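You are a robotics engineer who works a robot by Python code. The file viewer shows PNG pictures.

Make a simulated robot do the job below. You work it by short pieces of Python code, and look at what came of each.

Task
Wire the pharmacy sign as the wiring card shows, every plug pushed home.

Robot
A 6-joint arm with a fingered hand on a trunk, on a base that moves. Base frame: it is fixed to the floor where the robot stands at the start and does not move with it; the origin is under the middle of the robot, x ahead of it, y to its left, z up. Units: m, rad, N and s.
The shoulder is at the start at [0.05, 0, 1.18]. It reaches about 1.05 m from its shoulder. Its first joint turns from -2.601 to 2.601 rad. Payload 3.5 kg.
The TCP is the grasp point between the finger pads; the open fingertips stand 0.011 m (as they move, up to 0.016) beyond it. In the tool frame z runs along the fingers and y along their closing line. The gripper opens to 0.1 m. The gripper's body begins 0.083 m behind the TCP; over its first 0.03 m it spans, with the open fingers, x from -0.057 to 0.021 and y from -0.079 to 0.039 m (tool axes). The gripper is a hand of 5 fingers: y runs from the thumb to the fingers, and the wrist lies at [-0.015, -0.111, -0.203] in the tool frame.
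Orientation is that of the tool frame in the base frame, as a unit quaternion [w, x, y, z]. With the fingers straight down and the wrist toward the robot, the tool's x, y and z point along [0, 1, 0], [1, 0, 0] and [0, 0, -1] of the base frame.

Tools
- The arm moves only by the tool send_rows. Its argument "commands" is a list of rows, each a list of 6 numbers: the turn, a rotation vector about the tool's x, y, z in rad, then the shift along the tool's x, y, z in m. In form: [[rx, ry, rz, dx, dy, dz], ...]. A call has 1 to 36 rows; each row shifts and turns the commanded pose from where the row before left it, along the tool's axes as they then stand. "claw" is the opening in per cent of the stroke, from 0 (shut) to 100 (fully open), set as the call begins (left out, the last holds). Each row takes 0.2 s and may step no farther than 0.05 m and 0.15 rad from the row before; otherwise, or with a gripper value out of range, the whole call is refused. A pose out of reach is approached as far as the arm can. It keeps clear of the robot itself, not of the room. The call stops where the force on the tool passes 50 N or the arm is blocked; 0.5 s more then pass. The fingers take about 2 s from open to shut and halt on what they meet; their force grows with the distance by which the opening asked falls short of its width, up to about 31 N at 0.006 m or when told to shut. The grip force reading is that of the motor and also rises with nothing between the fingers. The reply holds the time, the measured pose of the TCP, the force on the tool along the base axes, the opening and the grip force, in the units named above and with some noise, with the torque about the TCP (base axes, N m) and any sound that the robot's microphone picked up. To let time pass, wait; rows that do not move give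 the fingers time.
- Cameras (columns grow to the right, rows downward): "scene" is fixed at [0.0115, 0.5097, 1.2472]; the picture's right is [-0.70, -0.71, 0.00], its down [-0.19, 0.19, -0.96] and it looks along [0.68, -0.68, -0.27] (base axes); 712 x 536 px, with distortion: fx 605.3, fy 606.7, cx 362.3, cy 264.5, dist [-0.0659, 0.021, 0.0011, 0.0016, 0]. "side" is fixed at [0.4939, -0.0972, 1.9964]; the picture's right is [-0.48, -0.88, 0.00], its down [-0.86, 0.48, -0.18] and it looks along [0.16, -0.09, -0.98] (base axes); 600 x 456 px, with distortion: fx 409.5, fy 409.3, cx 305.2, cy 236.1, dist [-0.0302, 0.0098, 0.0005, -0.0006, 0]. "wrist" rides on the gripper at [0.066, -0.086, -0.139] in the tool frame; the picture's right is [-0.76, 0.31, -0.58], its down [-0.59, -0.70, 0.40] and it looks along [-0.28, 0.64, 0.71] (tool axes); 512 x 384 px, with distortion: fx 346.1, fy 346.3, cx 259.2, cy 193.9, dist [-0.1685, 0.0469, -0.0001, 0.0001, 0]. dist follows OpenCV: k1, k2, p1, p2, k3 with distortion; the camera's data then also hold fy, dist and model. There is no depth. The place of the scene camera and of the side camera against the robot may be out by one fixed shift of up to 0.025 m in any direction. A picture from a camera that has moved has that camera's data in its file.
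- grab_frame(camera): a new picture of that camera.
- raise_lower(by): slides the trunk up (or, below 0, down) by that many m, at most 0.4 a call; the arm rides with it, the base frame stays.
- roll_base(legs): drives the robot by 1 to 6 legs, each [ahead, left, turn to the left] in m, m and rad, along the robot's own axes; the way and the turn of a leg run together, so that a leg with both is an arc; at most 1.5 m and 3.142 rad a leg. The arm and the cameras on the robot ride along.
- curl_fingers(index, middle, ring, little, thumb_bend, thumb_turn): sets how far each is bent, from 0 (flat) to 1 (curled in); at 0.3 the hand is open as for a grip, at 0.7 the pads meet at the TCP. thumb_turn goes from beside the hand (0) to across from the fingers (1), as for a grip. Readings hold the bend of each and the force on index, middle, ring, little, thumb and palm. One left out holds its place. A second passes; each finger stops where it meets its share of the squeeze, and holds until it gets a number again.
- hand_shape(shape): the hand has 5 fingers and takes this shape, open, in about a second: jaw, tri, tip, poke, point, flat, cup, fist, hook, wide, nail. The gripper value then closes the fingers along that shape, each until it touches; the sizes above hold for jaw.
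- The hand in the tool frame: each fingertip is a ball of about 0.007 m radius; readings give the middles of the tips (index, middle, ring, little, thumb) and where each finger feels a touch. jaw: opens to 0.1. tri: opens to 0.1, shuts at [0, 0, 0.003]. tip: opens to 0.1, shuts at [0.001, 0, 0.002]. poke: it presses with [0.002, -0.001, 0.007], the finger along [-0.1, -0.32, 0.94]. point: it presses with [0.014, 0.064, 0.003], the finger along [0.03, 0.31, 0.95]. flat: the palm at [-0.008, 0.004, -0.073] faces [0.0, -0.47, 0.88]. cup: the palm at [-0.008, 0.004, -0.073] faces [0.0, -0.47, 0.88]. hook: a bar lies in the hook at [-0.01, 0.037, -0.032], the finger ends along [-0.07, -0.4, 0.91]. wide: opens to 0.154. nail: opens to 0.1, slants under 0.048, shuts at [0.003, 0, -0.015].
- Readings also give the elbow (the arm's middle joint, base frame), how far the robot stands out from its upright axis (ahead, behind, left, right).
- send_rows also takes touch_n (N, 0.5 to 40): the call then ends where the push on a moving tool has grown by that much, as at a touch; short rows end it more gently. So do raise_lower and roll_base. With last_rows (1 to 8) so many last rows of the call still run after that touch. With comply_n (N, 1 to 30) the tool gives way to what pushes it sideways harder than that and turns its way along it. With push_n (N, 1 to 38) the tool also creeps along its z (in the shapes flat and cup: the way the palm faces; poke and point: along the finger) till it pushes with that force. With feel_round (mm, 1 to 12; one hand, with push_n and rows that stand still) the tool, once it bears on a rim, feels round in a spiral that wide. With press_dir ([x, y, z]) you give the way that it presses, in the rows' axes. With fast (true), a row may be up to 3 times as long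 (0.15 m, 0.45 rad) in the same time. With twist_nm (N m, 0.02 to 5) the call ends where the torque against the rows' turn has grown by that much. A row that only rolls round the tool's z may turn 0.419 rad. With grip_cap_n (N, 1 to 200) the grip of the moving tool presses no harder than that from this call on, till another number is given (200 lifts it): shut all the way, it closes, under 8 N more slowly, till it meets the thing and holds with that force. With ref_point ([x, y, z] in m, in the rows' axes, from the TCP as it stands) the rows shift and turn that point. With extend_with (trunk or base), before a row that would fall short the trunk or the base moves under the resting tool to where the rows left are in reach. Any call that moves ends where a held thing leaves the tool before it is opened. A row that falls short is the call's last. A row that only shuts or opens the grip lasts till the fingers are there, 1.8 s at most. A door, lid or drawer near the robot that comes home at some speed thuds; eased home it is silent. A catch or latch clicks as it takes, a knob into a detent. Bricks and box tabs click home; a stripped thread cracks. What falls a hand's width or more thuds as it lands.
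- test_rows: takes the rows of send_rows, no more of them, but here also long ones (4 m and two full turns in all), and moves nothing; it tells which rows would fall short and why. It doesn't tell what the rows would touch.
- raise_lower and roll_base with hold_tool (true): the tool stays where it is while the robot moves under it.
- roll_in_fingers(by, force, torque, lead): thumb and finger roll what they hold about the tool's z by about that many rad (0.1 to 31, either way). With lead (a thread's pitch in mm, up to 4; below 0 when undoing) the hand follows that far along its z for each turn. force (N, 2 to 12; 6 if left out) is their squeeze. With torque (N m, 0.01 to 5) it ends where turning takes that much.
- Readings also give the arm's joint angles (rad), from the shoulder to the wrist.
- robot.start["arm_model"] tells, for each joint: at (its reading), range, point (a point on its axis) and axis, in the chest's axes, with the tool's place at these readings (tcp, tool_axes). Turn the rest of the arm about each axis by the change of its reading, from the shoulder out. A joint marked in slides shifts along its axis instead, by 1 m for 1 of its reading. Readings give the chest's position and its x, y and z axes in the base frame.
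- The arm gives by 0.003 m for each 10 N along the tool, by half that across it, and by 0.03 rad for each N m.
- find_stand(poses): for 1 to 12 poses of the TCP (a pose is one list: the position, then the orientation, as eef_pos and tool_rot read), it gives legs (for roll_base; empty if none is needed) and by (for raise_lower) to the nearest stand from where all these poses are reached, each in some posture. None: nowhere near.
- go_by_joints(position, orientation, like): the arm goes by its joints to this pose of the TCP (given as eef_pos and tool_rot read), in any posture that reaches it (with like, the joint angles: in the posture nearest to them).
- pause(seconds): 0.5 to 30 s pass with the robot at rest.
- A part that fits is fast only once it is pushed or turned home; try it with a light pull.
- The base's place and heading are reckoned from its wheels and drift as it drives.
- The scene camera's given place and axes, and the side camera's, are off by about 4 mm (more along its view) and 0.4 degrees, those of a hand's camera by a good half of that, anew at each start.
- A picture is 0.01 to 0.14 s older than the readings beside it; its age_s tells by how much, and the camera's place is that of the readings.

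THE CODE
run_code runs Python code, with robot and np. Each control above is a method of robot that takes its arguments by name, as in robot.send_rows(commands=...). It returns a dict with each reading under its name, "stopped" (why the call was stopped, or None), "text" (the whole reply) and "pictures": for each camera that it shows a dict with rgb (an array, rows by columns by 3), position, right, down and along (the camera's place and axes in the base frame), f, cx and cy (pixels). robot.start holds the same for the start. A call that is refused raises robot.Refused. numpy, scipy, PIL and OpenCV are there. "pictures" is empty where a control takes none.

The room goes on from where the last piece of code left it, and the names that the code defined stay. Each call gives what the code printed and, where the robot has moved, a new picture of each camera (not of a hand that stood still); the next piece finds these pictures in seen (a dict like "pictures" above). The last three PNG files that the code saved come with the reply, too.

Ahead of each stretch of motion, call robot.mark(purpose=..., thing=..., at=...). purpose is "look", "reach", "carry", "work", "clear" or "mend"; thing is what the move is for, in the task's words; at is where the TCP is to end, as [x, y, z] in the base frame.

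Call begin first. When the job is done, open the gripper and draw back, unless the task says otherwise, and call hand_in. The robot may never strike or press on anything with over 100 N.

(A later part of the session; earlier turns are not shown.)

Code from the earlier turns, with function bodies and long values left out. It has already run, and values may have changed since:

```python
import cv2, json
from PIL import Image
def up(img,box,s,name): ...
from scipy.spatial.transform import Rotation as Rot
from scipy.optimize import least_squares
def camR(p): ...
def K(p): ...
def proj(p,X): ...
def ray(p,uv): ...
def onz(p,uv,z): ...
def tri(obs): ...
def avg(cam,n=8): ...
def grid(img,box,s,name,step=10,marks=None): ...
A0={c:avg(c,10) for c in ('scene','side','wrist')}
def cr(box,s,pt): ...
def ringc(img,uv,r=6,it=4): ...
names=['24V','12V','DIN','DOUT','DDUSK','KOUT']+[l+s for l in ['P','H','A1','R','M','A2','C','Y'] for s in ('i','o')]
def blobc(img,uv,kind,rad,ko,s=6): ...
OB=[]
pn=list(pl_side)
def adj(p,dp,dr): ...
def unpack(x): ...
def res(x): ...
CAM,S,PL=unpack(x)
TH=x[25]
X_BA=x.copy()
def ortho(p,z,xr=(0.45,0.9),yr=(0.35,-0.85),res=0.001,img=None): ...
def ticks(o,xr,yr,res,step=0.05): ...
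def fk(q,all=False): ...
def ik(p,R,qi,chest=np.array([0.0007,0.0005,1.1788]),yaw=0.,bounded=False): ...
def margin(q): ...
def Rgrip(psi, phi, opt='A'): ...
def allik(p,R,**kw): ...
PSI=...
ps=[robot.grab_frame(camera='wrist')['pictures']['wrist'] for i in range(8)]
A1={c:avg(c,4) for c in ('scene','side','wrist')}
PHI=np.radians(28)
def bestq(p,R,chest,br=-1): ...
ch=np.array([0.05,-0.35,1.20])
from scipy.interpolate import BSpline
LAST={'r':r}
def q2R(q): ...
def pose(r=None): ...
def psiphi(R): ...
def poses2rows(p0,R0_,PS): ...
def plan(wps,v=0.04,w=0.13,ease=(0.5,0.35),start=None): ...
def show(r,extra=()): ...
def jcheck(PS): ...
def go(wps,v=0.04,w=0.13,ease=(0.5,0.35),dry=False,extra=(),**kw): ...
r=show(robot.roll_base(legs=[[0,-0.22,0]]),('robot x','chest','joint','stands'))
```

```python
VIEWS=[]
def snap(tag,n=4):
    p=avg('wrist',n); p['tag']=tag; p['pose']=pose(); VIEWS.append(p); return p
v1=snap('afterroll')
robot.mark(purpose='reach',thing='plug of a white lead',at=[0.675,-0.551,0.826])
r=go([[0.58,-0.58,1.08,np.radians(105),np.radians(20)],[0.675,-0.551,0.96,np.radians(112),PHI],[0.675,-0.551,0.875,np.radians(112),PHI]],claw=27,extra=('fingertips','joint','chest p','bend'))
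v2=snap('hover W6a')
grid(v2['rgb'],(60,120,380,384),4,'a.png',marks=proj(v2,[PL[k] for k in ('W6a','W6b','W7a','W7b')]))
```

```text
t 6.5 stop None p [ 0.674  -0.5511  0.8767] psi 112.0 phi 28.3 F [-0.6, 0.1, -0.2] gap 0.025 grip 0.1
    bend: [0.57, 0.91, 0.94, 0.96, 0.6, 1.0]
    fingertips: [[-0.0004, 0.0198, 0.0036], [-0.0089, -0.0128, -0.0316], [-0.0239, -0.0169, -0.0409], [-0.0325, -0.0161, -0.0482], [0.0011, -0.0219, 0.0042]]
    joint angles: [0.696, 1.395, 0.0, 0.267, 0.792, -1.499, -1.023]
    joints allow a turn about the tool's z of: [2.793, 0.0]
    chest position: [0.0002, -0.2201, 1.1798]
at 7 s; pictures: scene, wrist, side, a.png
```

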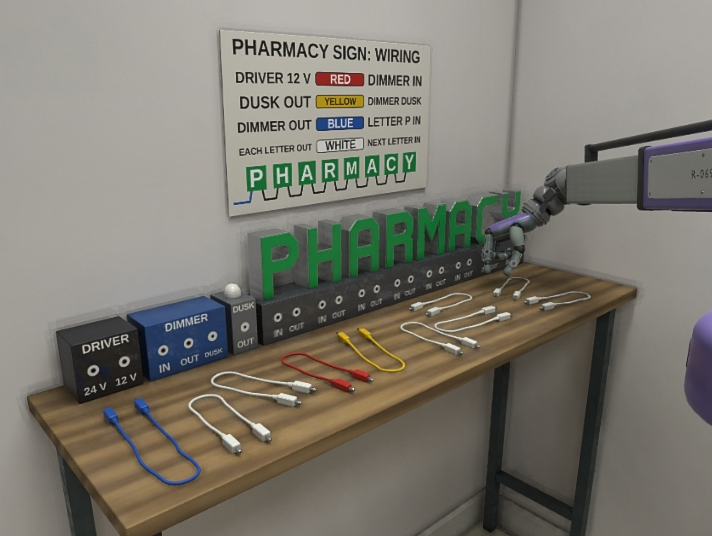

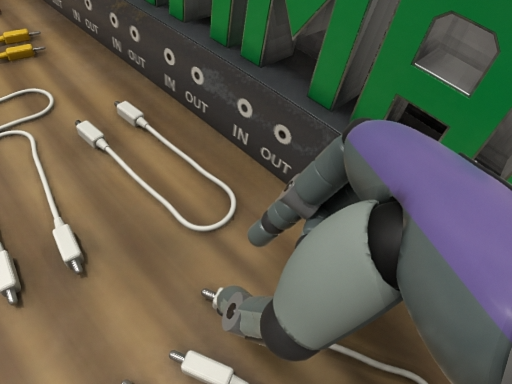

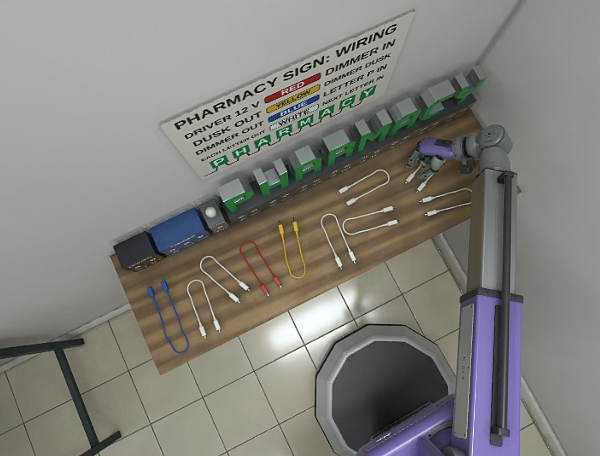

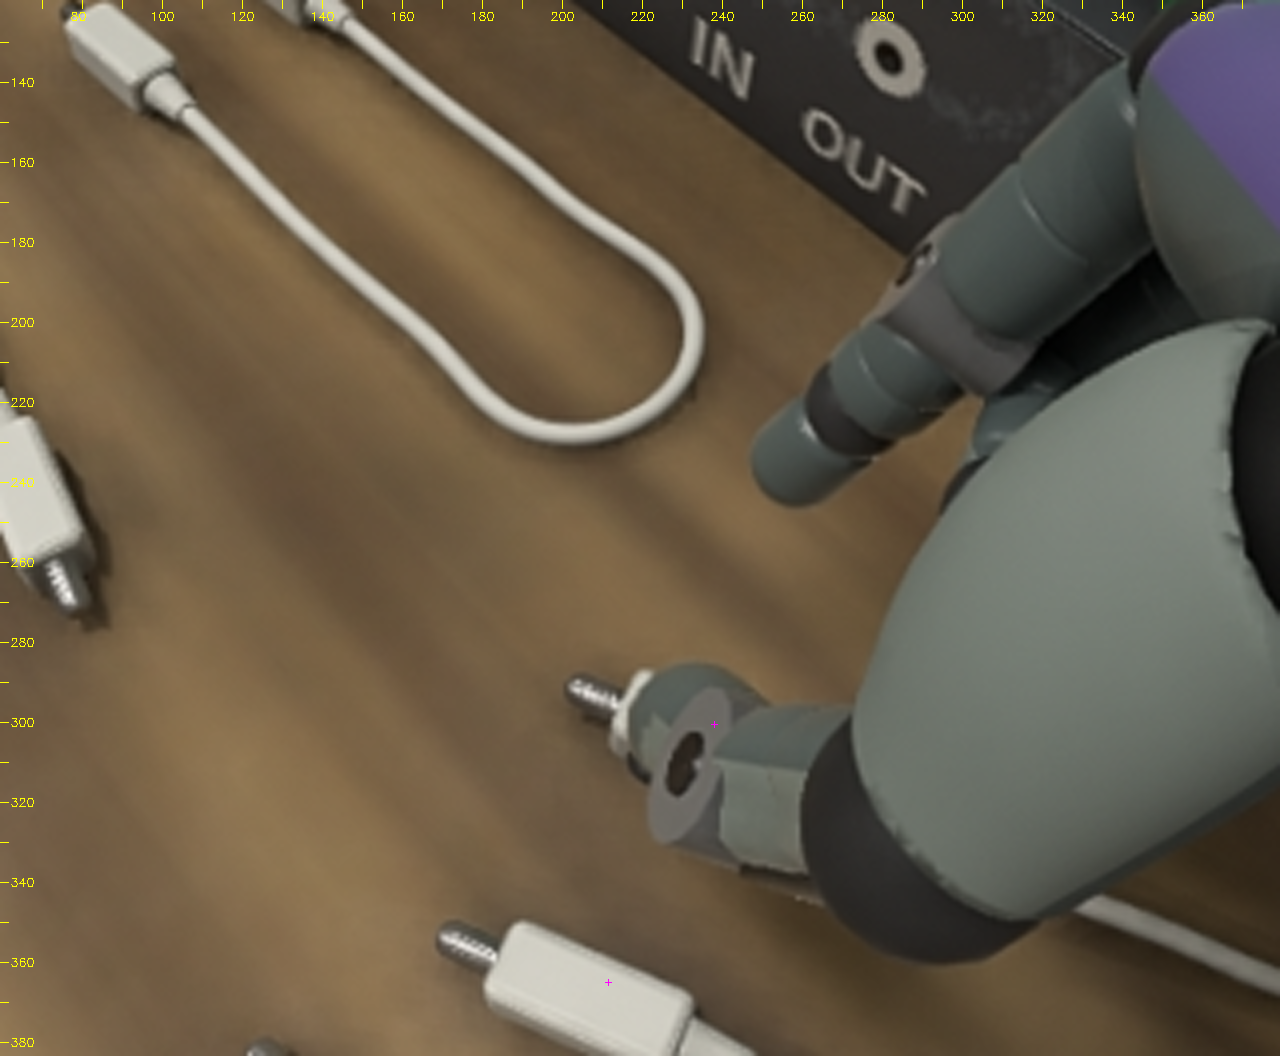

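```python
from scipy.optimize import minimize
def fastproj(p,X):
    Xc=(np.atleast_2d(X)-p['position'])@(p['_R'] if '_R' in p else camR(p)).T
    a=Xc[:,0]/Xc[:,2]; b=Xc[:,1]/Xc[:,2]; r2=a*a+b*b; k1,k2,p1,p2,k3=p['dist']
    f=1+k1*r2+k2*r2*r2+k3*r2**3
    return np.c_[p['f']*(a*f+2*p1*a*b+p2*(r2+2*a*a))+p['cx'],p['fy']*(b*f+p1*(r2+2*b*b)+2*p2*a*b)+p['cy']]
def faceaxes(th): return np.array([np.cos(th),np.sin(th),0]),np.array([np.sin(th),-np.cos(th),0]),np.array([0,0,1.])
def facepatch(p,c,th,half=0.02,res=0.00025):
    n,u,w=faceaxes(th); g=np.arange(-half,half+1e-9,res); U,W=np.meshgrid(g,-g)
    uv=fastproj(p,c+U.reshape(-1,1)*u+W.reshape(-1,1)*w).astype(np.float32)
    return cv2.remap(p['rgb'],uv[:,0].reshape(U.shape),uv[:,1].reshape(U.shape),cv2.INTER_CUBIC),g
def findring(p,c,th,half=0.022,res=0.00025,ro=0.0075,ri=0.003):
    if ((c-p['position'])@p['along'])<0.05: return None
    uv=fastproj(p,c)[0]; H,W=p['rgb'].shape[:2]
    Xc=camR(p)@(c-p['position'])
    if np.hypot(*Xc[:2])/Xc[2]>1.1 or not(8<uv[0]<W-8 and 8<uv[1]<H-8): return None
    im,g=facepatch(p,c,th,half,res); gr=im.astype(np.float32).min(2)
    m=int(0.0105/res); a=np.arange(-m,m+1)*res; rr=np.hypot(*np.meshgrid(a,a))
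    T=cv2.GaussianBlur(((rr<ro)&(rr>ri)).astype(np.float32),(0,0),0.0006/res)
    M=cv2.matchTemplate(gr,T,cv2.TM_CCOEFF_NORMED); i,j=np.unravel_index(M.argmax(),M.shape)
    if not(0<i<M.shape[0]-1 and 0<j<M.shape[1]-1): return None
    sub=lambda a,b,c_:(a-c_)/(2*(a-2*b+c_))
    du=g[0]+(j+m+sub(*M[i,j-1:j+2]))*res; dw=-(g[0]+(i+m+sub(*M[i-1:i+2,j]))*res)
    n,u,w=faceaxes(th); X=c+du*u+dw*w
    return fastproj(p,X)[0],float(M.max()),np.array([du,dw])
tiles=[]
for v in (A0['wrist'],v1,v2):
    for k in S:
        f=findring(v,S[k],TH)
        if f and f[1]>0.6: print(v.get('tag'),k,f[0].round(1),round(f[1],2),(f[2]*1000).round(1))
Image.fromarray(cv2.resize(np.hstack([facepatch(v2,S[k],TH)[0] for k in ('Mi','Mo','A2i','A2o')]),None,fx=2,fy=2)).save('a.png')
o=ortho(v2,0.825,(0.56,0.78),(-0.32,-0.62),0.00025); Image.fromarray(ticks(o,(0.56,0.78),(-0.32,-0.62),0.00025,0.02)).save('b.png')
```

```text
None Pi [63.6 20.9] 0.89 [1.5 1.1]
None Po [80.9 35.3] 0.88 [1.4 0.8]
None Hi [106.1  56.4] 0.88 [1.  0.3]
None Ho [123.5  70.9] 0.88 [1.1 0.1]
None A1i [148.7  92. ] 0.86 [ 0.8 -0.3]
None A1o [166.  106.4] 0.89 [ 0.9 -0.5]
None Ri [190.8 127.2] 0.88 [ 0.8 -0.9]
None Ro [207.5 141.2] 0.86 [ 1.  -1.2]
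None Mi [231.3 161.2] 0.86 [ 1.  -1.7]
None Mo [247.2 174.6] 0.88 [ 1.4 -2. ]
None A2i [269.5 193.5] 0.87 [ 1.7 -2.6]
None Ci [304.8 223.2] 0.86 [ 2.3 -3.1]
afterroll A1i [47.9 12.7] 0.88 [-0.2  0.3]
afterroll A1o [65.5 27.3] 0.87 [-0.1 -0. ]
afterroll Ri [91.  48.4] 0.89 [-0.5 -0.4]
afterroll Ro [108.6  62.9] 0.89 [-0.3 -0.6]
afterroll Mi [134.1  84.1] 0.89 [-0.5 -1.1]
afterroll Mo [151.7  98.7] 0.87 [-0.2 -1.4]
afterroll A2i [176.9 119.7] 0.85 [-0.1 -1.9]
afterroll A2o [194.1 133.9] 0.88 [ 0.3 -2. ]
afterroll Ci [218.4 154.1] 0.86 [ 0.3 -2.5]
afterroll Co [234.8 167.7] 0.87 [ 0.8 -2.7]
afterroll Yi [257.8 186.8] 0.88 [ 1.  -3.1]
afterroll Yo [273.1 199.6] 0.88 [ 1.8 -3.5]
hover W6a A1i [113.3  19.7] 0.86 [-1.3  0.3]
hover W6a A1o [133.9  33.2] 0.87 [-1.   0.1]
hover W6a Ri [168.7  56.4] 0.86 [-1.  -0.2]
hover W6a Ro [196.7  75.2] 0.84 [-0.5 -0.3]
hover W6a Mi [244.1 107.6] 0.87 [-0.2 -0.6]
hover W6a Mo [281.9 134. ] 0.85 [ 0.5 -0.7]
at 7 s; pictures: a.png, b.png
```

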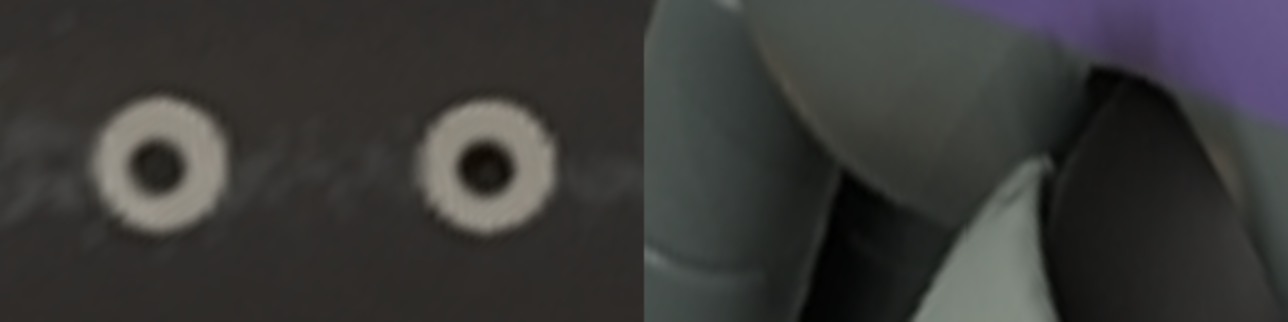

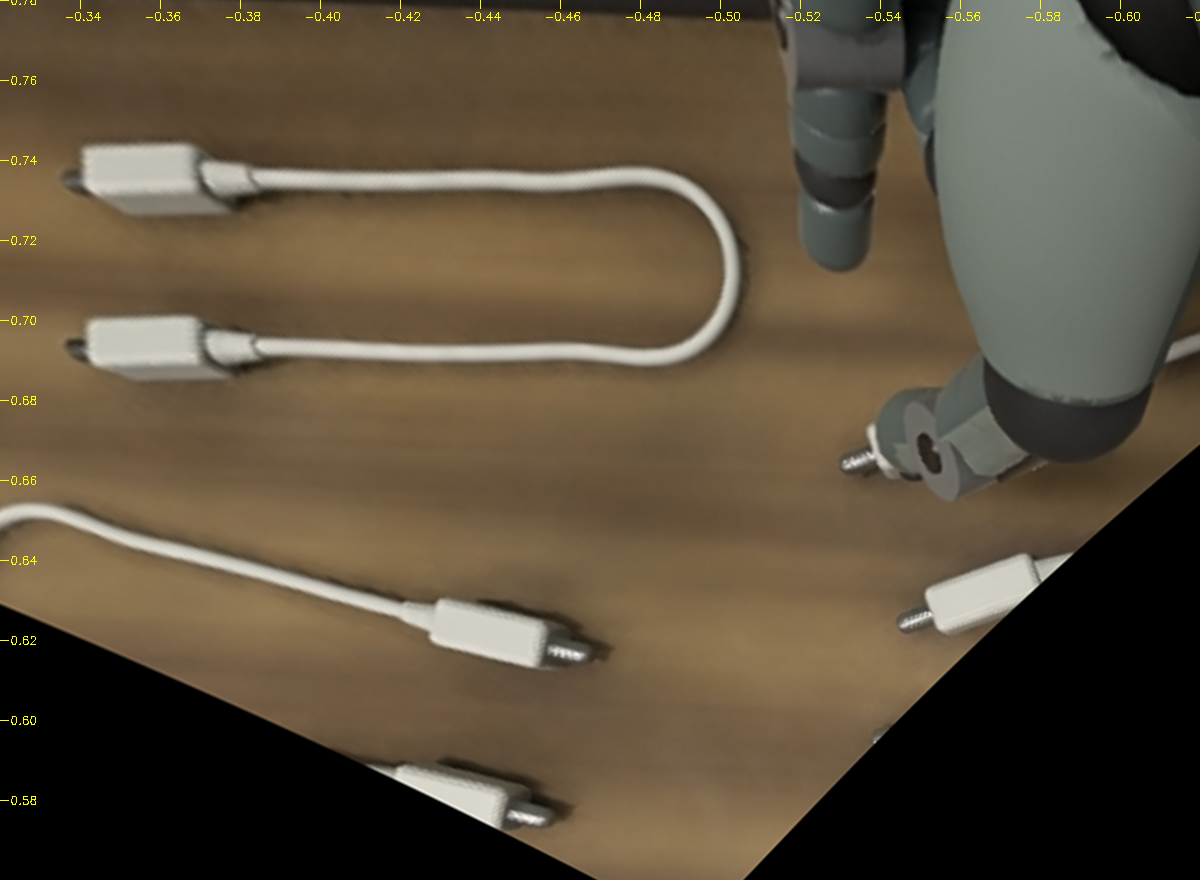

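```python
A0['wrist']['pose']=pose(robot.start); A0['wrist']['tag']='start'; A0['wrist']['stand']=0
v1['stand']=v2['stand']=1; VIEWS.insert(0,A0['wrist']); STAND=1
LET=['P','H','A1','R','M','A2','C','Y']
def ringobs(v,q=None,thr=0.78):
    q=q or v; v['rings']={}
    for k in S:
        f=findring(q,S[k],TH,ro=0.008,ri=0.0033,half=0.017)
        if f and f[1]>thr: v['rings'][k]=f[0]
for v in VIEWS: ringobs(v)
fx={}
for k in S:
    f=findring(CAM['scene'],S[k],TH,ro=0.008,ri=0.0033,half=0.017); fx[k]=f[0]
def wcam(v,he,bo,dv=np.zeros(6)):
    # true (start-frame) camera of a wrist view: mounting error he (camera axes), base offset bo of its stand, reading noise dv
    M=camR(v); pos=v['position']+M.T@he[:3]; Rc=M.T@Rot.from_rotvec(he[3:]).as_matrix()
    tp=v['pose'][0]; D=Rot.from_rotvec(dv[3:]).as_matrix(); pos=tp+D@(pos-tp)+dv[:3]; Rc=D@Rc
    B=Rot.from_euler('z',bo[2]).as_matrix(); c=np.array([0.7,-0.3,0]); pos=c+B@(pos-c)+[bo[0],bo[1],0]; Rc=B@Rc
    q=dict(v); q['position']=pos; q['right'],q['down'],q['along']=Rc.T; q['_R']=Rc.T; return q
def sockets(a):
    x0,y0,zs,th,pitch,dd=a[:6]; u=np.array([np.sin(th),-np.cos(th),0]); o=np.array([x0,y0,zs]); S_={}
    for i,l in enumerate(LET): S_[l+'i']=o+u*pitch*i; S_[l+'o']=S_[l+'i']+u*dd
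    for i,k in enumerate(names[:6]): S_[k]=o+u*a[6+i]
    return S_
def BA(verbose=True):
    global S,TH,HE,BO,CAM,PL,SP,ZP
    vs=[v for v in VIEWS if len(v.get('rings',{}))>0]; ns=max(v['stand'] for v in vs)
    def un(x):
        cams={'scene':adj(A0['scene'],x[0:3]+x[3:6],x[6:9]),'side':adj(A0['side'],x[0:3]+x[9:12],x[12:15])}
        he=x[15:21]; zp=x[21]; sp=x[22:34]; pl={k:np.array([x[34+2*i],x[35+2*i],zp]) for i,k in enumerate(pn)}
        bo=np.vstack([np.zeros(3),x[74:74+3*ns].reshape(-1,3)]); dv=x[74+3*ns:].reshape(-1,6)
        return cams,he,zp,sp,pl,bo,dv
    def rs(x):
        cams,he,zp,sp,pl,bo,dv=un(x); S_=sockets(sp); r=[]
        W=[wcam(v,he,bo[v['stand']],dv[i]) for i,v in enumerate(vs)]; cams['wrist']=W[0]
        for cam in cams:
            o=[(k,c) for cm,k,c in OB if cm==cam]
            r.append(((fastproj(cams[cam],np.array([pl[k] for k,c in o]))-np.array([c for k,c in o]))/0.6).ravel())
        r.append(((fastproj(cams['scene'],np.array([S_[k] for k in fx]))-np.array(list(fx.values())))/0.2).ravel())
        for v,w in zip(vs,W):
            r.append(((fastproj(w,np.array([S_[k] for k in v['rings']]))-np.array(list(v['rings'].values())))/0.25).ravel())
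        r+=[x[0:3]/0.015,x[3:6]/0.003,x[6:9]/0.005,x[9:12]/0.003,x[12:15]/0.005,he[:3]/0.002,he[3:]/0.004,(bo[1:]/[0.004,0.004,0.006]).ravel(),(dv/[.0006,.0006,.0006,.0015,.0015,.0015]).ravel()]
        return np.concatenate(r)
    u=np.array([np.sin(TH),-np.cos(TH),0])
    x=np.r_[X_BA[:15],np.zeros(6),0.825,X_BA[22:28],[(S[k]-S['Pi'])@u for k in names[:6]],X_BA[28:68],np.zeros(3*ns+6*len(vs))]
    sol=least_squares(rs,x,loss='soft_l1',f_scale=2.0,x_scale=0.001); x=sol.x
    CAM,HE,ZP,SP,PL,BO,dv=un(x); S=sockets(SP); TH=SP[3]
    sd=np.sqrt(np.diag(np.linalg.inv(sol.jac.T@sol.jac)))
    if verbose:
        print('cost',round(sol.cost,1),len(sol.fun),'HE',HE,'\n sd',sd[15:21],'\nzp',round(ZP,4),round(sd[21],4),'SP',SP,'\n sd',sd[22:28],'\nBO',BO[1:]); print((dv*1000).round(1))
BA()
```

```text
cost 16.8 250 HE [ 0.0006  0.0002  0.0016  0.0017  0.0014 -0.0025] 
 sd [0.0019 0.002  0.0017 0.0021 0.002  0.0021] 
zp 0.8258 0.0022 SP [ 0.7988 -0.062   0.863  -0.0385  0.0981  0.04   -0.314  -0.2692 -0.2093 -0.1675 -0.1258 -0.0658] 
 sd [0.0026 0.0019 0.0021 0.0028 0.0003 0.0002] 
BO [[0.0009 0.0006 0.0004]]
[[-0.  -0.   0.1  0.1 -0.3  0.6]
 [-0.  -0.2 -0.1 -0.3  0.2 -0.2]
 [ 0.   0.2 -0.  -0.   0.  -0.1]]
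at 7 s; pictures: none, as the robot has not moved
```

```python
def rcam(v): # camera in the robot's present reading frame
    return wcam(v,HE,np.zeros(3))
def toR(X,st=None): # start frame -> reading frame of the stand
    bo=BO[STAND if st is None else st]; B=Rot.from_euler('z',bo[2]).as_matrix(); c=np.array([0.7,-0.3,0])
    return c+(np.array(X)-c-[bo[0],bo[1],0])@B
def fixcam(p,name): # fixed camera in the reading frame
    q=dict(CAM[name]); q['rgb']=p['rgb']; bo=BO[STAND]; B=Rot.from_euler('z',bo[2]).as_matrix()
    q['position']=toR(q['position'])
    for k in ('right','down','along'): q[k]=B.T@q[k]
    q['_R']=camR(q); return q
PLG=dict(L=0.028,W=0.012,pin=0.010,rp=0.0026)
def plugparts(d=PLG):
    L,W,c=d['L']/2,d['W']/2,0.0008
    body=np.array([[sx*(L-c*a),sy*(W-c*b),sz*(W-c*e)] for sx in(-1,1) for sy in(-1,1) for sz in(-1,1) for a,b,e in((0,1,1),(1,0,1),(1,1,0))])
    an=np.linspace(0,2*np.pi,12,endpoint=False); circ=lambda x_,r_:np.c_[np.full(12,x_),r_*np.cos(an),r_*np.sin(an)]
    pin=np.vstack([circ(L,d['rp']),circ(L+d['pin']-0.0015,d['rp']),circ(L+d['pin'],d['rp']*0.55)])
    rel=np.vstack([circ(-L,0.0038),circ(-L-0.010,0.0028)])
    return body,pin,rel
def Rplug(psi,pitch=0.,roll=0.): return Rot.from_euler('ZYX',[psi,-pitch,roll]).as_matrix()
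def drawplug(cam,c,R,img,box,s,col=(255,0,255),d=PLG):
    for P in plugparts(d):
        uv=(fastproj(cam,c+P@R.T)-box[:2]+.5)*s-.5
        cv2.polylines(img,[cv2.convexHull((uv*16).astype(np.int32))],True,col,1,cv2.LINE_AA,4)
def render(cam,c,R,box,s,d=PLG,parts=(0,1,2)):
    m=np.zeros(((box[3]-box[1])*s,(box[2]-box[0])*s),np.uint8); PP=plugparts(d)
    for i in parts:
        uv=(fastproj(cam,c+PP[i]@R.T)-box[:2]+.5)*s-.5
        cv2.fillConvexPoly(m,cv2.convexHull((uv*16).astype(np.int32)),255,cv2.LINE_8,4)
    return cv2.GaussianBlur(cv2.resize(m.astype(np.float32)/255,None,fx=1/s,fy=1/s,interpolation=cv2.INTER_AREA),(0,0),0.7)
def colmask(img,kind):
    f=img.astype(np.float32); R_,G,B=f[...,0],f[...,1],f[...,2]
    return {'W':B,'B':B-R_*0.6,'R':R_-1.3*G,'Y':G-1.5*B}[kind]
def fitplug(cam,c0,psi0,kind,free=('x','y','psi'),excl=None,pitch=0.,roll=0.,d=PLG,rng=0.006):
    c0=np.array(c0,float); H,W=cam['rgb'].shape[:2]
    uv=fastproj(cam,c0+np.vstack(plugparts(d))@Rplug(psi0,pitch).T); pxm=cam['f']/np.linalg.norm(c0-cam['position']); pad=int(rng*pxm)+4
    box=np.array([max(0,int(uv[:,0].min())-pad),max(0,int(uv[:,1].min())-pad),min(W,int(uv[:,0].max())+pad),min(H,int(uv[:,1].max())+pad)])
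    f=colmask(cam['rgb'][box[1]:box[3],box[0]:box[2]],kind); lo=np.percentile(f,35); hi=np.percentile(f,96)
    M=np.clip((f-lo-0.12*(hi-lo))/(0.35*(hi-lo)),0,1)
    wt=np.ones_like(M) if excl is None else 1-excl[box[1]:box[3],box[0]:box[2]].astype(np.float32)
    def par(v):
        q=dict(x=c0[0],y=c0[1],z=c0[2],psi=psi0,pitch=pitch,roll=roll)
        for k,a in zip(free,v): q[k]+=a*(0.001 if k in 'xyz' else 0.03)
        return np.array([q['x'],q['y'],q['z']]),q
    def cost(v,w=wt):
        c,q=par(v); return float((w*(render(cam,c,Rplug(q['psi'],q['pitch'],q['roll']),box,4,d,(0,2))-M)**2).sum())
    n=len(free); v=np.zeros(n)
    for st in (2.5,0.8):
        v=minimize(cost,v,method='Nelder-Mead',options=dict(initial_simplex=np.vstack([v,v+st*np.eye(n)]),xatol=0.03,fatol=1e-3)).x
        c,q=par(v); w2=wt*(1-(render(cam,c,Rplug(q['psi'],q['pitch'],q['roll']),box,2,d,(1,))>0.1)*(render(cam,c,Rplug(q['psi'],q['pitch'],q['roll']),box,2,d,(0,))<0.1)); cost.__defaults__=(w2,)
    s=max(2,int(300/max(box[2]-box[0],box[3]-box[1]))); im=cv2.resize(cam['rgb'][box[1]:box[3],box[0]:box[2]],None,fx=s,fy=s,interpolation=cv2.INTER_CUBIC).copy()
    drawplug(cam,c,Rplug(q['psi'],q['pitch'],q['roll']),im,box,s,d=d)
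    return c,q,im
def sheet(ims,name,n=4):
    h=max(i.shape[0] for i in ims); w=max(i.shape[1] for i in ims); rows=(len(ims)+n-1)//n
    o=np.zeros((h*rows,w*min(n,len(ims)),3),np.uint8)
    for i,a in enumerate(ims): o[(i//n)*h:(i//n)*h+a.shape[0],(i%n)*w:(i%n)*w+a.shape[1]]=a
    Image.fromarray(o).save(name)
c2=rcam(v2); c1=rcam(v1); p,R=v2['pose']
print('tips',fastproj(c2,p+np.array([[-0.0004,0.0198,0.0036],[0.0011,-0.0219,0.0042]])@R.T))
ims=[]
for cam,ks in ((c2,('W6b','W4a','W5a','W5b')),(c1,('W6b','W4a','W5a','W5b','W6a','W7a','W7b','W4b'))):
    for k in ks:
        c,q,im=fitplug(cam,toR(PL[k]),np.radians(PSI[k]),'W'); ims.append(im); print(k,c,np.degrees(q['psi']).round(1),((c-toR(PL[k]))*1000).round(1))
sheet(ims,'a.png')
grid(v2['rgb'],(190,205,300,345),8,'b.png',marks=fastproj(c2,p+np.array([[-0.0004,0.0198,0.0036],[0.0011,-0.0219,0.0042]])@R.T))
```

```text
tips [[255.0594 234.7543]
 [223.9763 301.5806]]
W6b [ 0.6326 -0.567   0.8258] 109.3 [-2.1  0.8  0. ]
W4a [ 0.6241 -0.4405  0.8258] -103.5 [0.4 5.  0. ]
W5a [ 0.7357 -0.3622  0.8258] 90.7 [-1.3 -1.7  0. ]
W5b [ 0.6937 -0.3636  0.8258] 90.3 [-1.4 -2.2  0. ]
W6b [ 0.6335 -0.5658  0.8258] 110.2 [-1.2  2.1  0. ]
W4a [ 0.6237 -0.4431  0.8258] -102.6 [0.  2.4 0. ]
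W5a [ 0.7363 -0.3599  0.8258] 91.4 [-0.7  0.6  0. ]
W5b [ 0.694  -0.3614  0.8258] 90.7 [-1.1  0.   0. ]
W6a [ 0.6735 -0.5511  0.8258] 108.2 [-0.6  1.7  0. ]
W7a [ 0.5933 -0.5598  0.8258] 76.2 [-0.5  1.8  0. ]
W7b [ 0.5519 -0.551   0.8258] 77.9 [-0.9  1.6  0. ]
W4b [ 0.5829 -0.4336  0.8258] -102.0 [-0.5  1.9  0. ]
at 7 s; pictures: a.png, b.png
```

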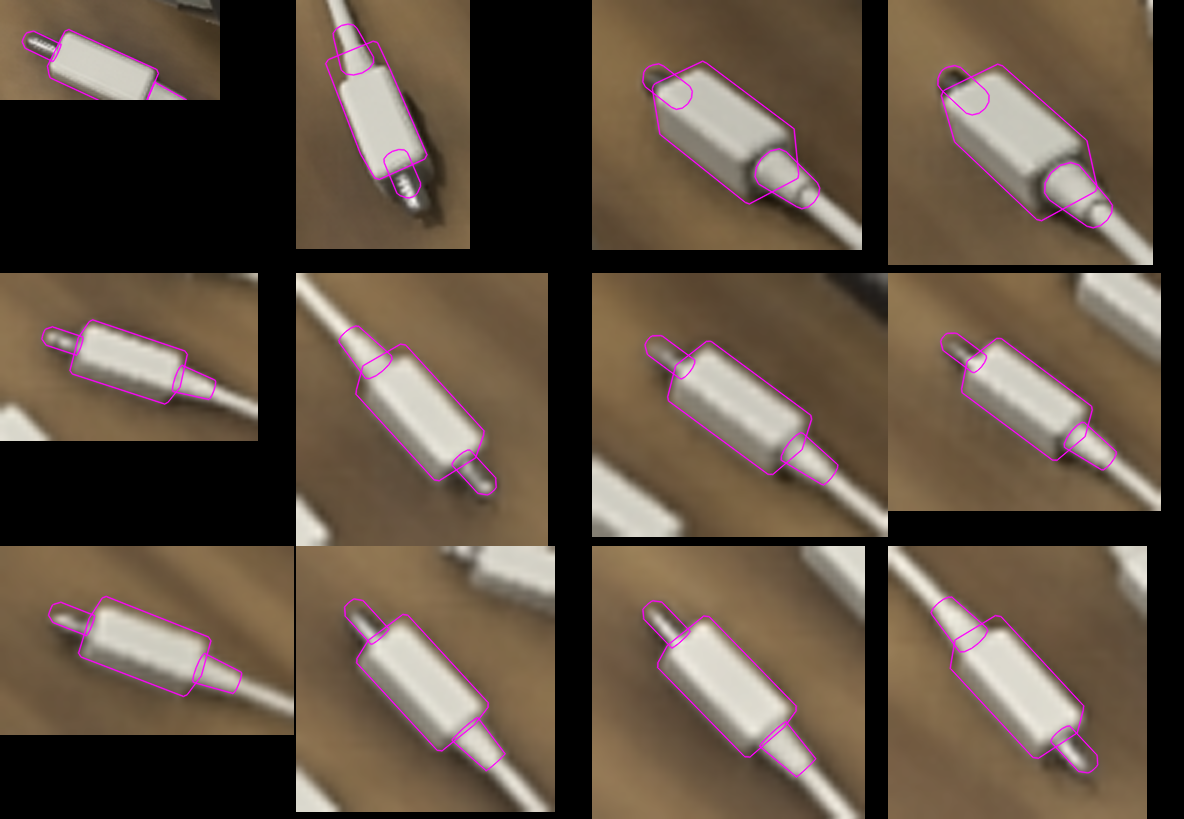

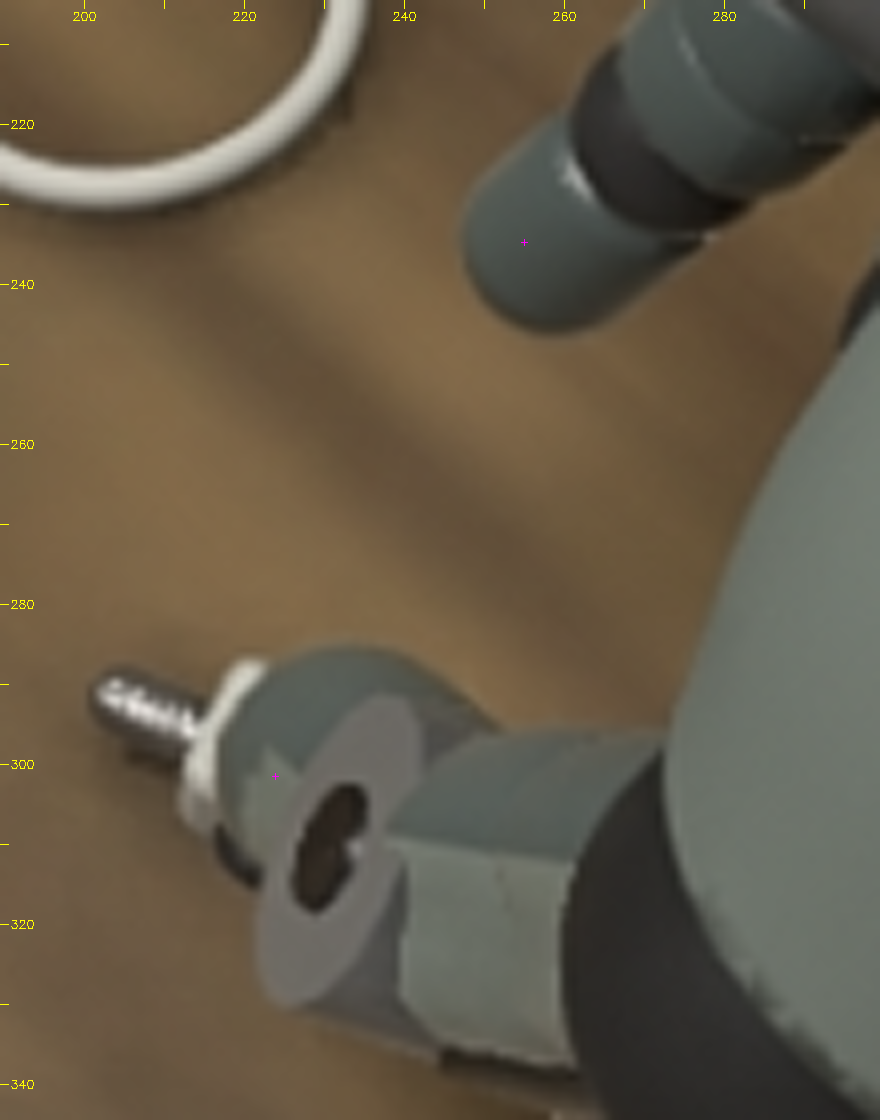

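```python
PINCH=np.array([0.0007,-0.0005,0.0035])
def line(p0,R0_,p1,R1,steps):
    """poses along a straight line; steps: list of fractions"""
    rv=Rot.from_matrix(R0_.T@R1).as_rotvec()
    return [(p0+(p1-p0)*f,R0_@Rot.from_rotvec(rv*f).as_matrix()) for f in steps]
c=np.array([0.6733,-0.5514,0.8255]); psi=np.radians(109.5); Rg=Rgrip(psi,PHI); tcp=c-Rg@PINCH; print(tcp)
p0,R0_=pose()
PS=line(p0,R0_,np.r_[tcp[:2],0.86],Rg,[0.5,1])+[(np.r_[tcp[:2],z],Rg) for z in [0.85,0.842,0.837]+list(np.arange(0.835,0.8225,-0.001))]
robot.mark(purpose='reach',thing='plug of a white lead',at=[float(v) for v in tcp])
r=show(robot.send_rows(commands=poses2rows(p0,R0_,PS),touch_n=2.0),('fingertips','finger forces','torque'))
v=snap('at W6a'); v['stand']=STAND
grid(v['rgb'],(160,190,330,345),6,'a.png')
```

```text
[ 0.6745 -0.5534  0.8283]
t 9.8 stop stopped in row 11: the force on the tool changed by as much as was asked; the commanded pose now lies on the row's line, as far along as the tool got p [ 0.6755 -0.5538  0.833 ] psi 109.8 phi 27.9 F [-0.2, -1.2, 0.4] gap 0.025 grip 0.1
    torque: [0.01, 0.0, 0.02]
    finger forces: [0.1, 0.0, 0.0, 0.0, 0.4, 0.0]
    fingertips: [[-0.0004, 0.0198, 0.0036], [-0.0089, -0.0128, -0.0316], [-0.0239, -0.0169, -0.0409], [-0.0325, -0.0161, -0.0482], [0.0003, -0.0212, 0.0027]]
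    touch: [-, -, -, -, [-0.0046, -0.0215, 0.0114]]
    joints allow a turn about the tool's z of: [2.618, -0.175]
    stopped in row 11: the force on the tool changed by as much as was asked; the commanded pose now lies on the row's line, as far along as the tool got
at 10 s; pictures: scene, wrist, side, a.png
```

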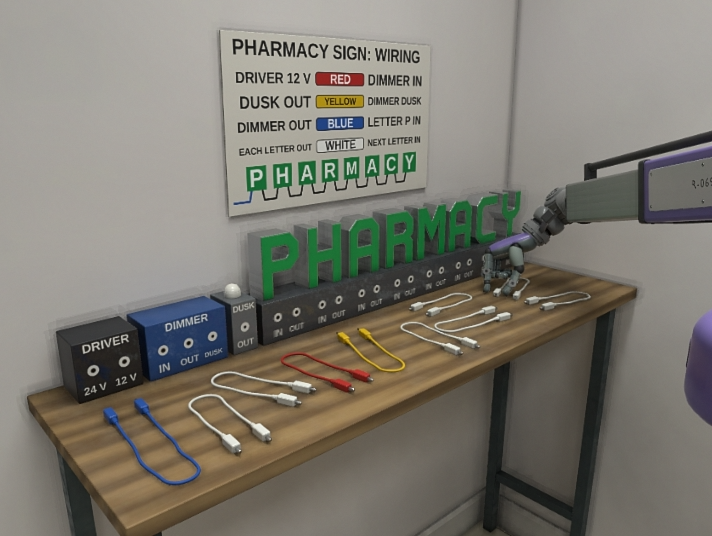

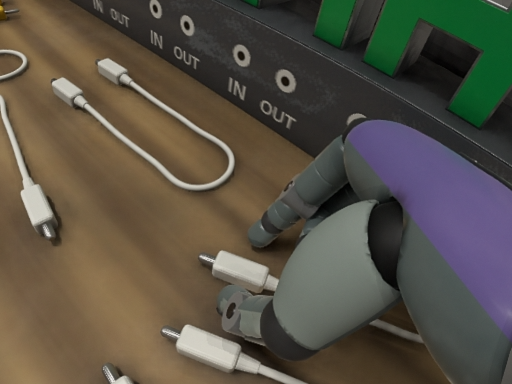

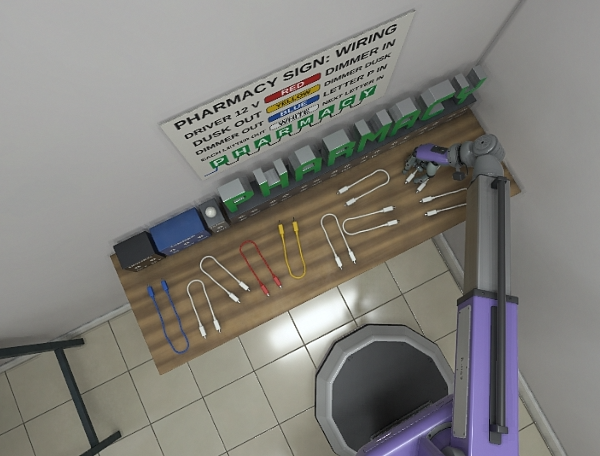

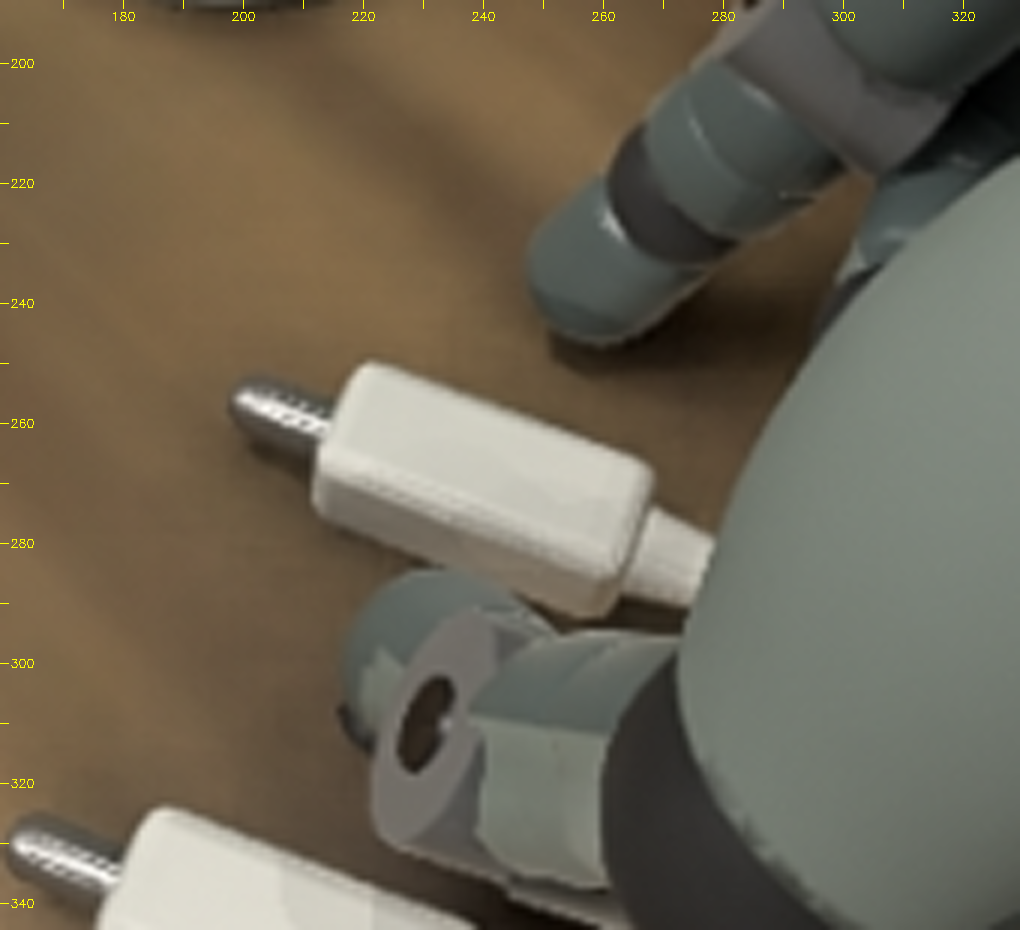

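```python
def colmask(img,kind):
    f=img.astype(np.float32)+3; R_,G,B=f[...,0],f[...,1],f[...,2]
    return {'W':B/R_,'B':B/(R_+B),'R':R_/(R_+G),'Y':(G-1.5*B)/(R_+40)}[kind]
def edgefit(cam,c0,psi0,free=('x','y','psi'),pitch=0.,roll=0.,excl=None,d=PLG,search=(4,2,1.5),kind='W',dims=False):
    """fit the plug's outline (body and pin) to colour edges"""
    img=cv2.GaussianBlur(cam['rgb'].astype(np.float32),(0,0),0.6); H,W=img.shape[:2]
    q0_=dict(x=c0[0],y=c0[1],z=c0[2],psi=psi0,pitch=pitch,roll=roll,**d)
    sc=lambda k:0.03 if k in('psi','pitch','roll') else 0.001
    def par(v):
        q=dict(q0_)
        for k,a in zip(free,v): q[k]+=a*sc(k)
        return np.array([q['x'],q['y'],q['z']]),Rplug(q['psi'],q['pitch'],q['roll']),q
    v=np.zeros(len(free))
    for sr in search:
        c,R,q=par(v); PP=plugparts(q); UV=[fastproj(cam,c+P@R.T) for P in PP]
        HU=[cv2.convexHull(u.astype(np.float32),returnPoints=False).ravel() for u in UV]; smp=[]
        for pi in (0,1):
            h=HU[pi]; cen=UV[pi][h].mean(0)
            for a,b in zip(h,np.roll(h,-1)):
                e=UV[pi][b]-UV[pi][a]; L=np.linalg.norm(e)
                if L<1.0: continue
                n=np.array([e[1],-e[0]])/L
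                if n@(UV[pi][a]-cen)<0: n=-n
                m=max(1,int(L/1.5))
                for t in (np.arange(m)+.5)/m:
                    pt=UV[pi][a]+t*e
                    if not(sr+3<pt[0]<W-sr-4 and sr+3<pt[1]<H-sr-4): continue
                    if any(cv2.pointPolygonTest(UV[j][HU[j]].astype(np.float32),tuple(map(float,pt)),True)>-1.5 for j in range(3) if j!=pi): continue
                    if excl is not None and excl[int(pt[1]+2*n[1]+.5),int(pt[0]+2*n[0]+.5)]: continue
                    ss=np.arange(-sr-0.5,sr+0.51,0.25); P=(pt+ss[:,None]*n).astype(np.float32)
                    pr=cv2.remap(img,P[:,0][None],P[:,1][None],cv2.INTER_LINEAR)[0]
                    g=pr[4:]-pr[:-4]; sm=ss[2:-2]
                    gm=np.linalg.norm(g,axis=1)/(pr[2:-2].mean(1)+60)
                    i=(gm*(1-0.3*(sm/sr)**2)).argmax()
                    if gm[i]>0.04: smp.append((pi,a,b,t,n,pt+sm[i]*n,min(gm[i],0.25)/0.25))
        def rs(v):
            c,R,q=par(v); PP=plugparts(q); UV=[fastproj(cam,c+P@R.T) for P in PP[:2]]
            return np.r_[[w*(n@(UV[pi][a]*(1-t)+UV[pi][b]*t-e)) for pi,a,b,t,n,e,w in smp],v*0.05]
        s_=least_squares(rs,v,loss='cauchy',f_scale=0.5); v=s_.x
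    c,R,q=par(v); q['n']=len(smp); q['err']=float(np.median(np.abs(s_.fun)))
    uv=fastproj(cam,c+np.vstack(plugparts(q))@R.T); box=np.array([max(0,int(uv[:,0].min())-10),max(0,int(uv[:,1].min())-10),min(W,int(uv[:,0].max())+10),min(H,int(uv[:,1].max())+10)])
    s=max(2,int(420/max(box[2]-box[0],box[3]-box[1]))); im=cv2.resize(cam['rgb'][box[1]:box[3],box[0]:box[2]],None,fx=s,fy=s,interpolation=cv2.INTER_CUBIC).copy()
    drawplug(cam,c,R,im,box,s,d=q)
    for e in smp: cv2.circle(im,tuple(((e[5]-box[:2]+.5)*s).astype(int).tolist()),1,(0,255,0),-1)
    return c,q,im
ringobs(v); print(v['rings'].keys()); BA()
ZT=0.8208; ZC=ZT+0.006
c3=rcam(v); c2=rcam(v2); c1=rcam(v1); ims=[]
for cam,ks in ((c3,('W6a','W6b','W4a','W5a','W5b')),(c2,('W6b','W4a','W5a','W5b')),(c1,('W6a','W6b','W4a','W5a','W5b'))):
    for k in ks:
        c,q,im=fitplug(cam,np.r_[toR(PL[k])[:2],ZC],np.radians(PSI[k]),'W')
        c,q,im=edgefit(cam,c,q['psi'],free=('x','y','psi','L','W','pin','rp') if cam is c3 else ('x','y','psi')); ims.append(im); print(k,c,np.degrees(q['psi']).round(1),[round(q[a]*1000,1) for a in('L','W','pin','rp')],q['n'],round(q['err'],2))
sheet(ims[:9],'a.png',3)
```

```text
dict_keys(['Ri', 'Ro', 'Mi', 'Mo'])
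cost 17.4 264 HE [ 0.0006  0.0002  0.0017  0.0014  0.0012 -0.0024] 
 sd [0.0019 0.0019 0.0017 0.0019 0.0019 0.0021] 
zp 0.826 0.002 SP [ 0.7983 -0.0624  0.8631 -0.0386  0.098   0.04   -0.3137 -0.2689 -0.2091 -0.1673 -0.1257 -0.0657] 
 sd [0.0025 0.0018 0.0019 0.0027 0.0003 0.0002] 
BO [[0.0009 0.0008 0.0004]]
[[-0.  -0.   0.1  0.  -0.3  0.7]
 [-0.1 -0.2 -0.1 -0.4  0.2 -0.2]
 [-0.2  0.2  0.   0.3 -0.   0.1]
 [ 0.2  0.1 -0.  -0.3  0.1 -0.2]]
W6a [ 0.6707 -0.5528  0.8268] 109.4 [np.float64(27.0), np.float64(11.1), np.float64(9.5), np.float64(0.9)] 95 0.16
W6b [ 0.6315 -0.5667  0.8268] 109.6 [np.float64(26.9), np.float64(11.2), np.float64(8.5), np.float64(1.3)] 115 0.18
W4a [ 0.6216 -0.4485  0.8268] -102.9 [np.float64(28.1), np.float64(11.7), np.float64(8.0), np.float64(2.3)] 84 0.22
W5a [ 0.7338 -0.3627  0.8268] 91.8 [np.float64(25.6), np.float64(11.0), np.float64(9.6), np.float64(2.5)] 46 0.06
W5b [ 0.6922 -0.3634  0.8268] 91.5 [np.float64(24.5), np.float64(11.0), np.float64(8.9), np.float64(2.7)] 46 0.05
W6b [ 0.6326 -0.5686  0.8268] 110.3 [28.0, 12.0, 10.0, 2.6] 73 0.26
W4a [ 0.6224 -0.4492  0.8268] -101.8 [28.0, 12.0, 10.0, 2.6] 79 0.36
W5a [ 0.734  -0.3646  0.8268] 90.1 [28.0, 12.0, 10.0, 2.6] 45 0.29
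W5b [ 0.6925 -0.366   0.8268] 89.4 [28.0, 12.0, 10.0, 2.6] 49 0.39
W6a [ 0.6718 -0.5524  0.8268] 109.8 [28.0, 12.0, 10.0, 2.6] 28 0.27
W6b [ 0.6325 -0.5668  0.8268] 108.8 [28.0, 12.0, 10.0, 2.6] 28 0.35
W4a [ 0.6225 -0.4429  0.8268] -102.6 [28.0, 12.0, 10.0, 2.6] 29 0.24
W5a [ 0.7346 -0.362   0.8268] 91.9 [28.0, 12.0, 10.0, 2.6] 28 0.2
W5b [ 0.6928 -0.3626  0.8268] 91.3 [28.0, 12.0, 10.0, 2.6] 27 0.16
at 10 s; pictures: a.png
```

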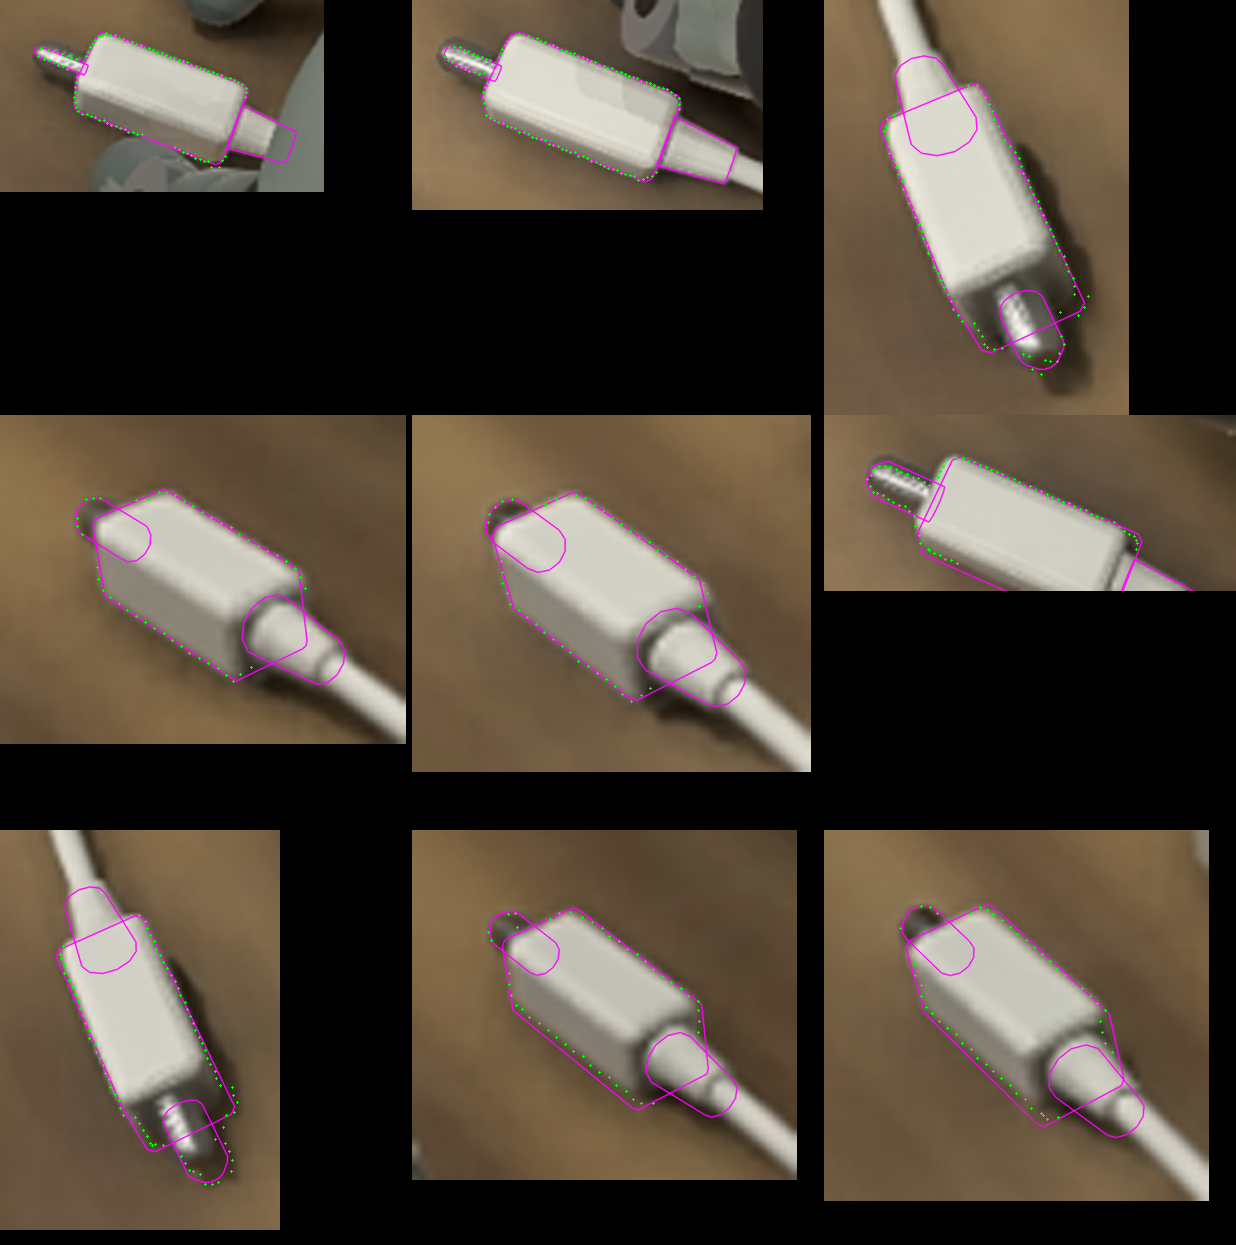

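```python
p0,R0_=pose()
robot.mark(purpose='reach',thing='plug of a white lead',at=[float(v) for v in p0])
r=show(robot.send_rows(commands=poses2rows(p0,R0_,[(p0+R0_[:,1]*-0.001+[0,0,-0.001],R0_)])+[[0]*6]*2,claw=0),('fingertips','finger forces','torque','touch'))
vg=snap('closed W6a'); vg['stand']=STAND
grid(vg['rgb'],(160,190,330,345),6,'a.png')
if r['finger_gap']>0.007:
    p0,R0_=pose()
    robot.mark(purpose='carry',thing='plug of a white lead',at=[float(v) for v in toR(S['Yi'])-[0.014,0,0]])
    r=show(robot.send_rows(commands=poses2rows(p0,R0_,[(p0+[0,0,z],R0_) for z in (0.006,0.016,0.03,0.042)])),('fingertips','finger forces','torque','touch'))
    vh=snap('lifted W6a'); vh['stand']=STAND
    grid(vh['rgb'],(160,190,330,345),6,'b.png')
    sc=avg('scene',4); grid(sc['rgb'],(450,220,610,330),7,'c.png')
```

```text
t 10.8 stop None p [ 0.6737 -0.5547  0.8324] psi 109.8 phi 27.9 F [-0.5, 0.3, 1.2] gap 0.0176 grip 0.0
    mean force: [-0.63, -0.52, 2.21]
    torque: [-0.07, 0.02, 0.03]
    finger forces: [0.1, 0.0, 0.1, 0.0, 2.4, 0.0]
    fingertips: [[0.0002, 0.0166, 0.0031], [-0.0089, -0.0128, -0.0316], [-0.0239, -0.0169, -0.0409], [-0.0325, -0.0161, -0.0482], [0.0008, -0.0112, 0.0036]]
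    touch: [-, -, -, -, [-0.0058, -0.011, 0.0118]]
    joints allow a turn about the tool's z of: [2.618, -0.175]
t 12.3 stop None p [ 0.6761 -0.5552  0.874 ] psi 109.7 phi 27.9 F [0.0, -0.8, -0.6] gap 0.0068 grip 13.8
    torque: [0.01, 0.02, 0.01]
    finger forces: [12.2, 0.0, 0.0, 0.0, 12.2, 0.0]
    fingertips: [[0.0012, 0.0143, 0.0031], [-0.008, -0.0145, -0.0407], [-0.0227, -0.0201, -0.0509], [-0.0305, -0.0182, -0.0598], [0.0031, -0.0071, 0.0037]]
    touch: [[0.0027, 0.0103, 0.0032], -, -, -, [0.0021, -0.0014, 0.0028]]
    joints allow a turn about the tool's z of: [2.793, -0.175]
at 13 s; pictures: scene, wrist, side, a.png, b.png, c.png
```

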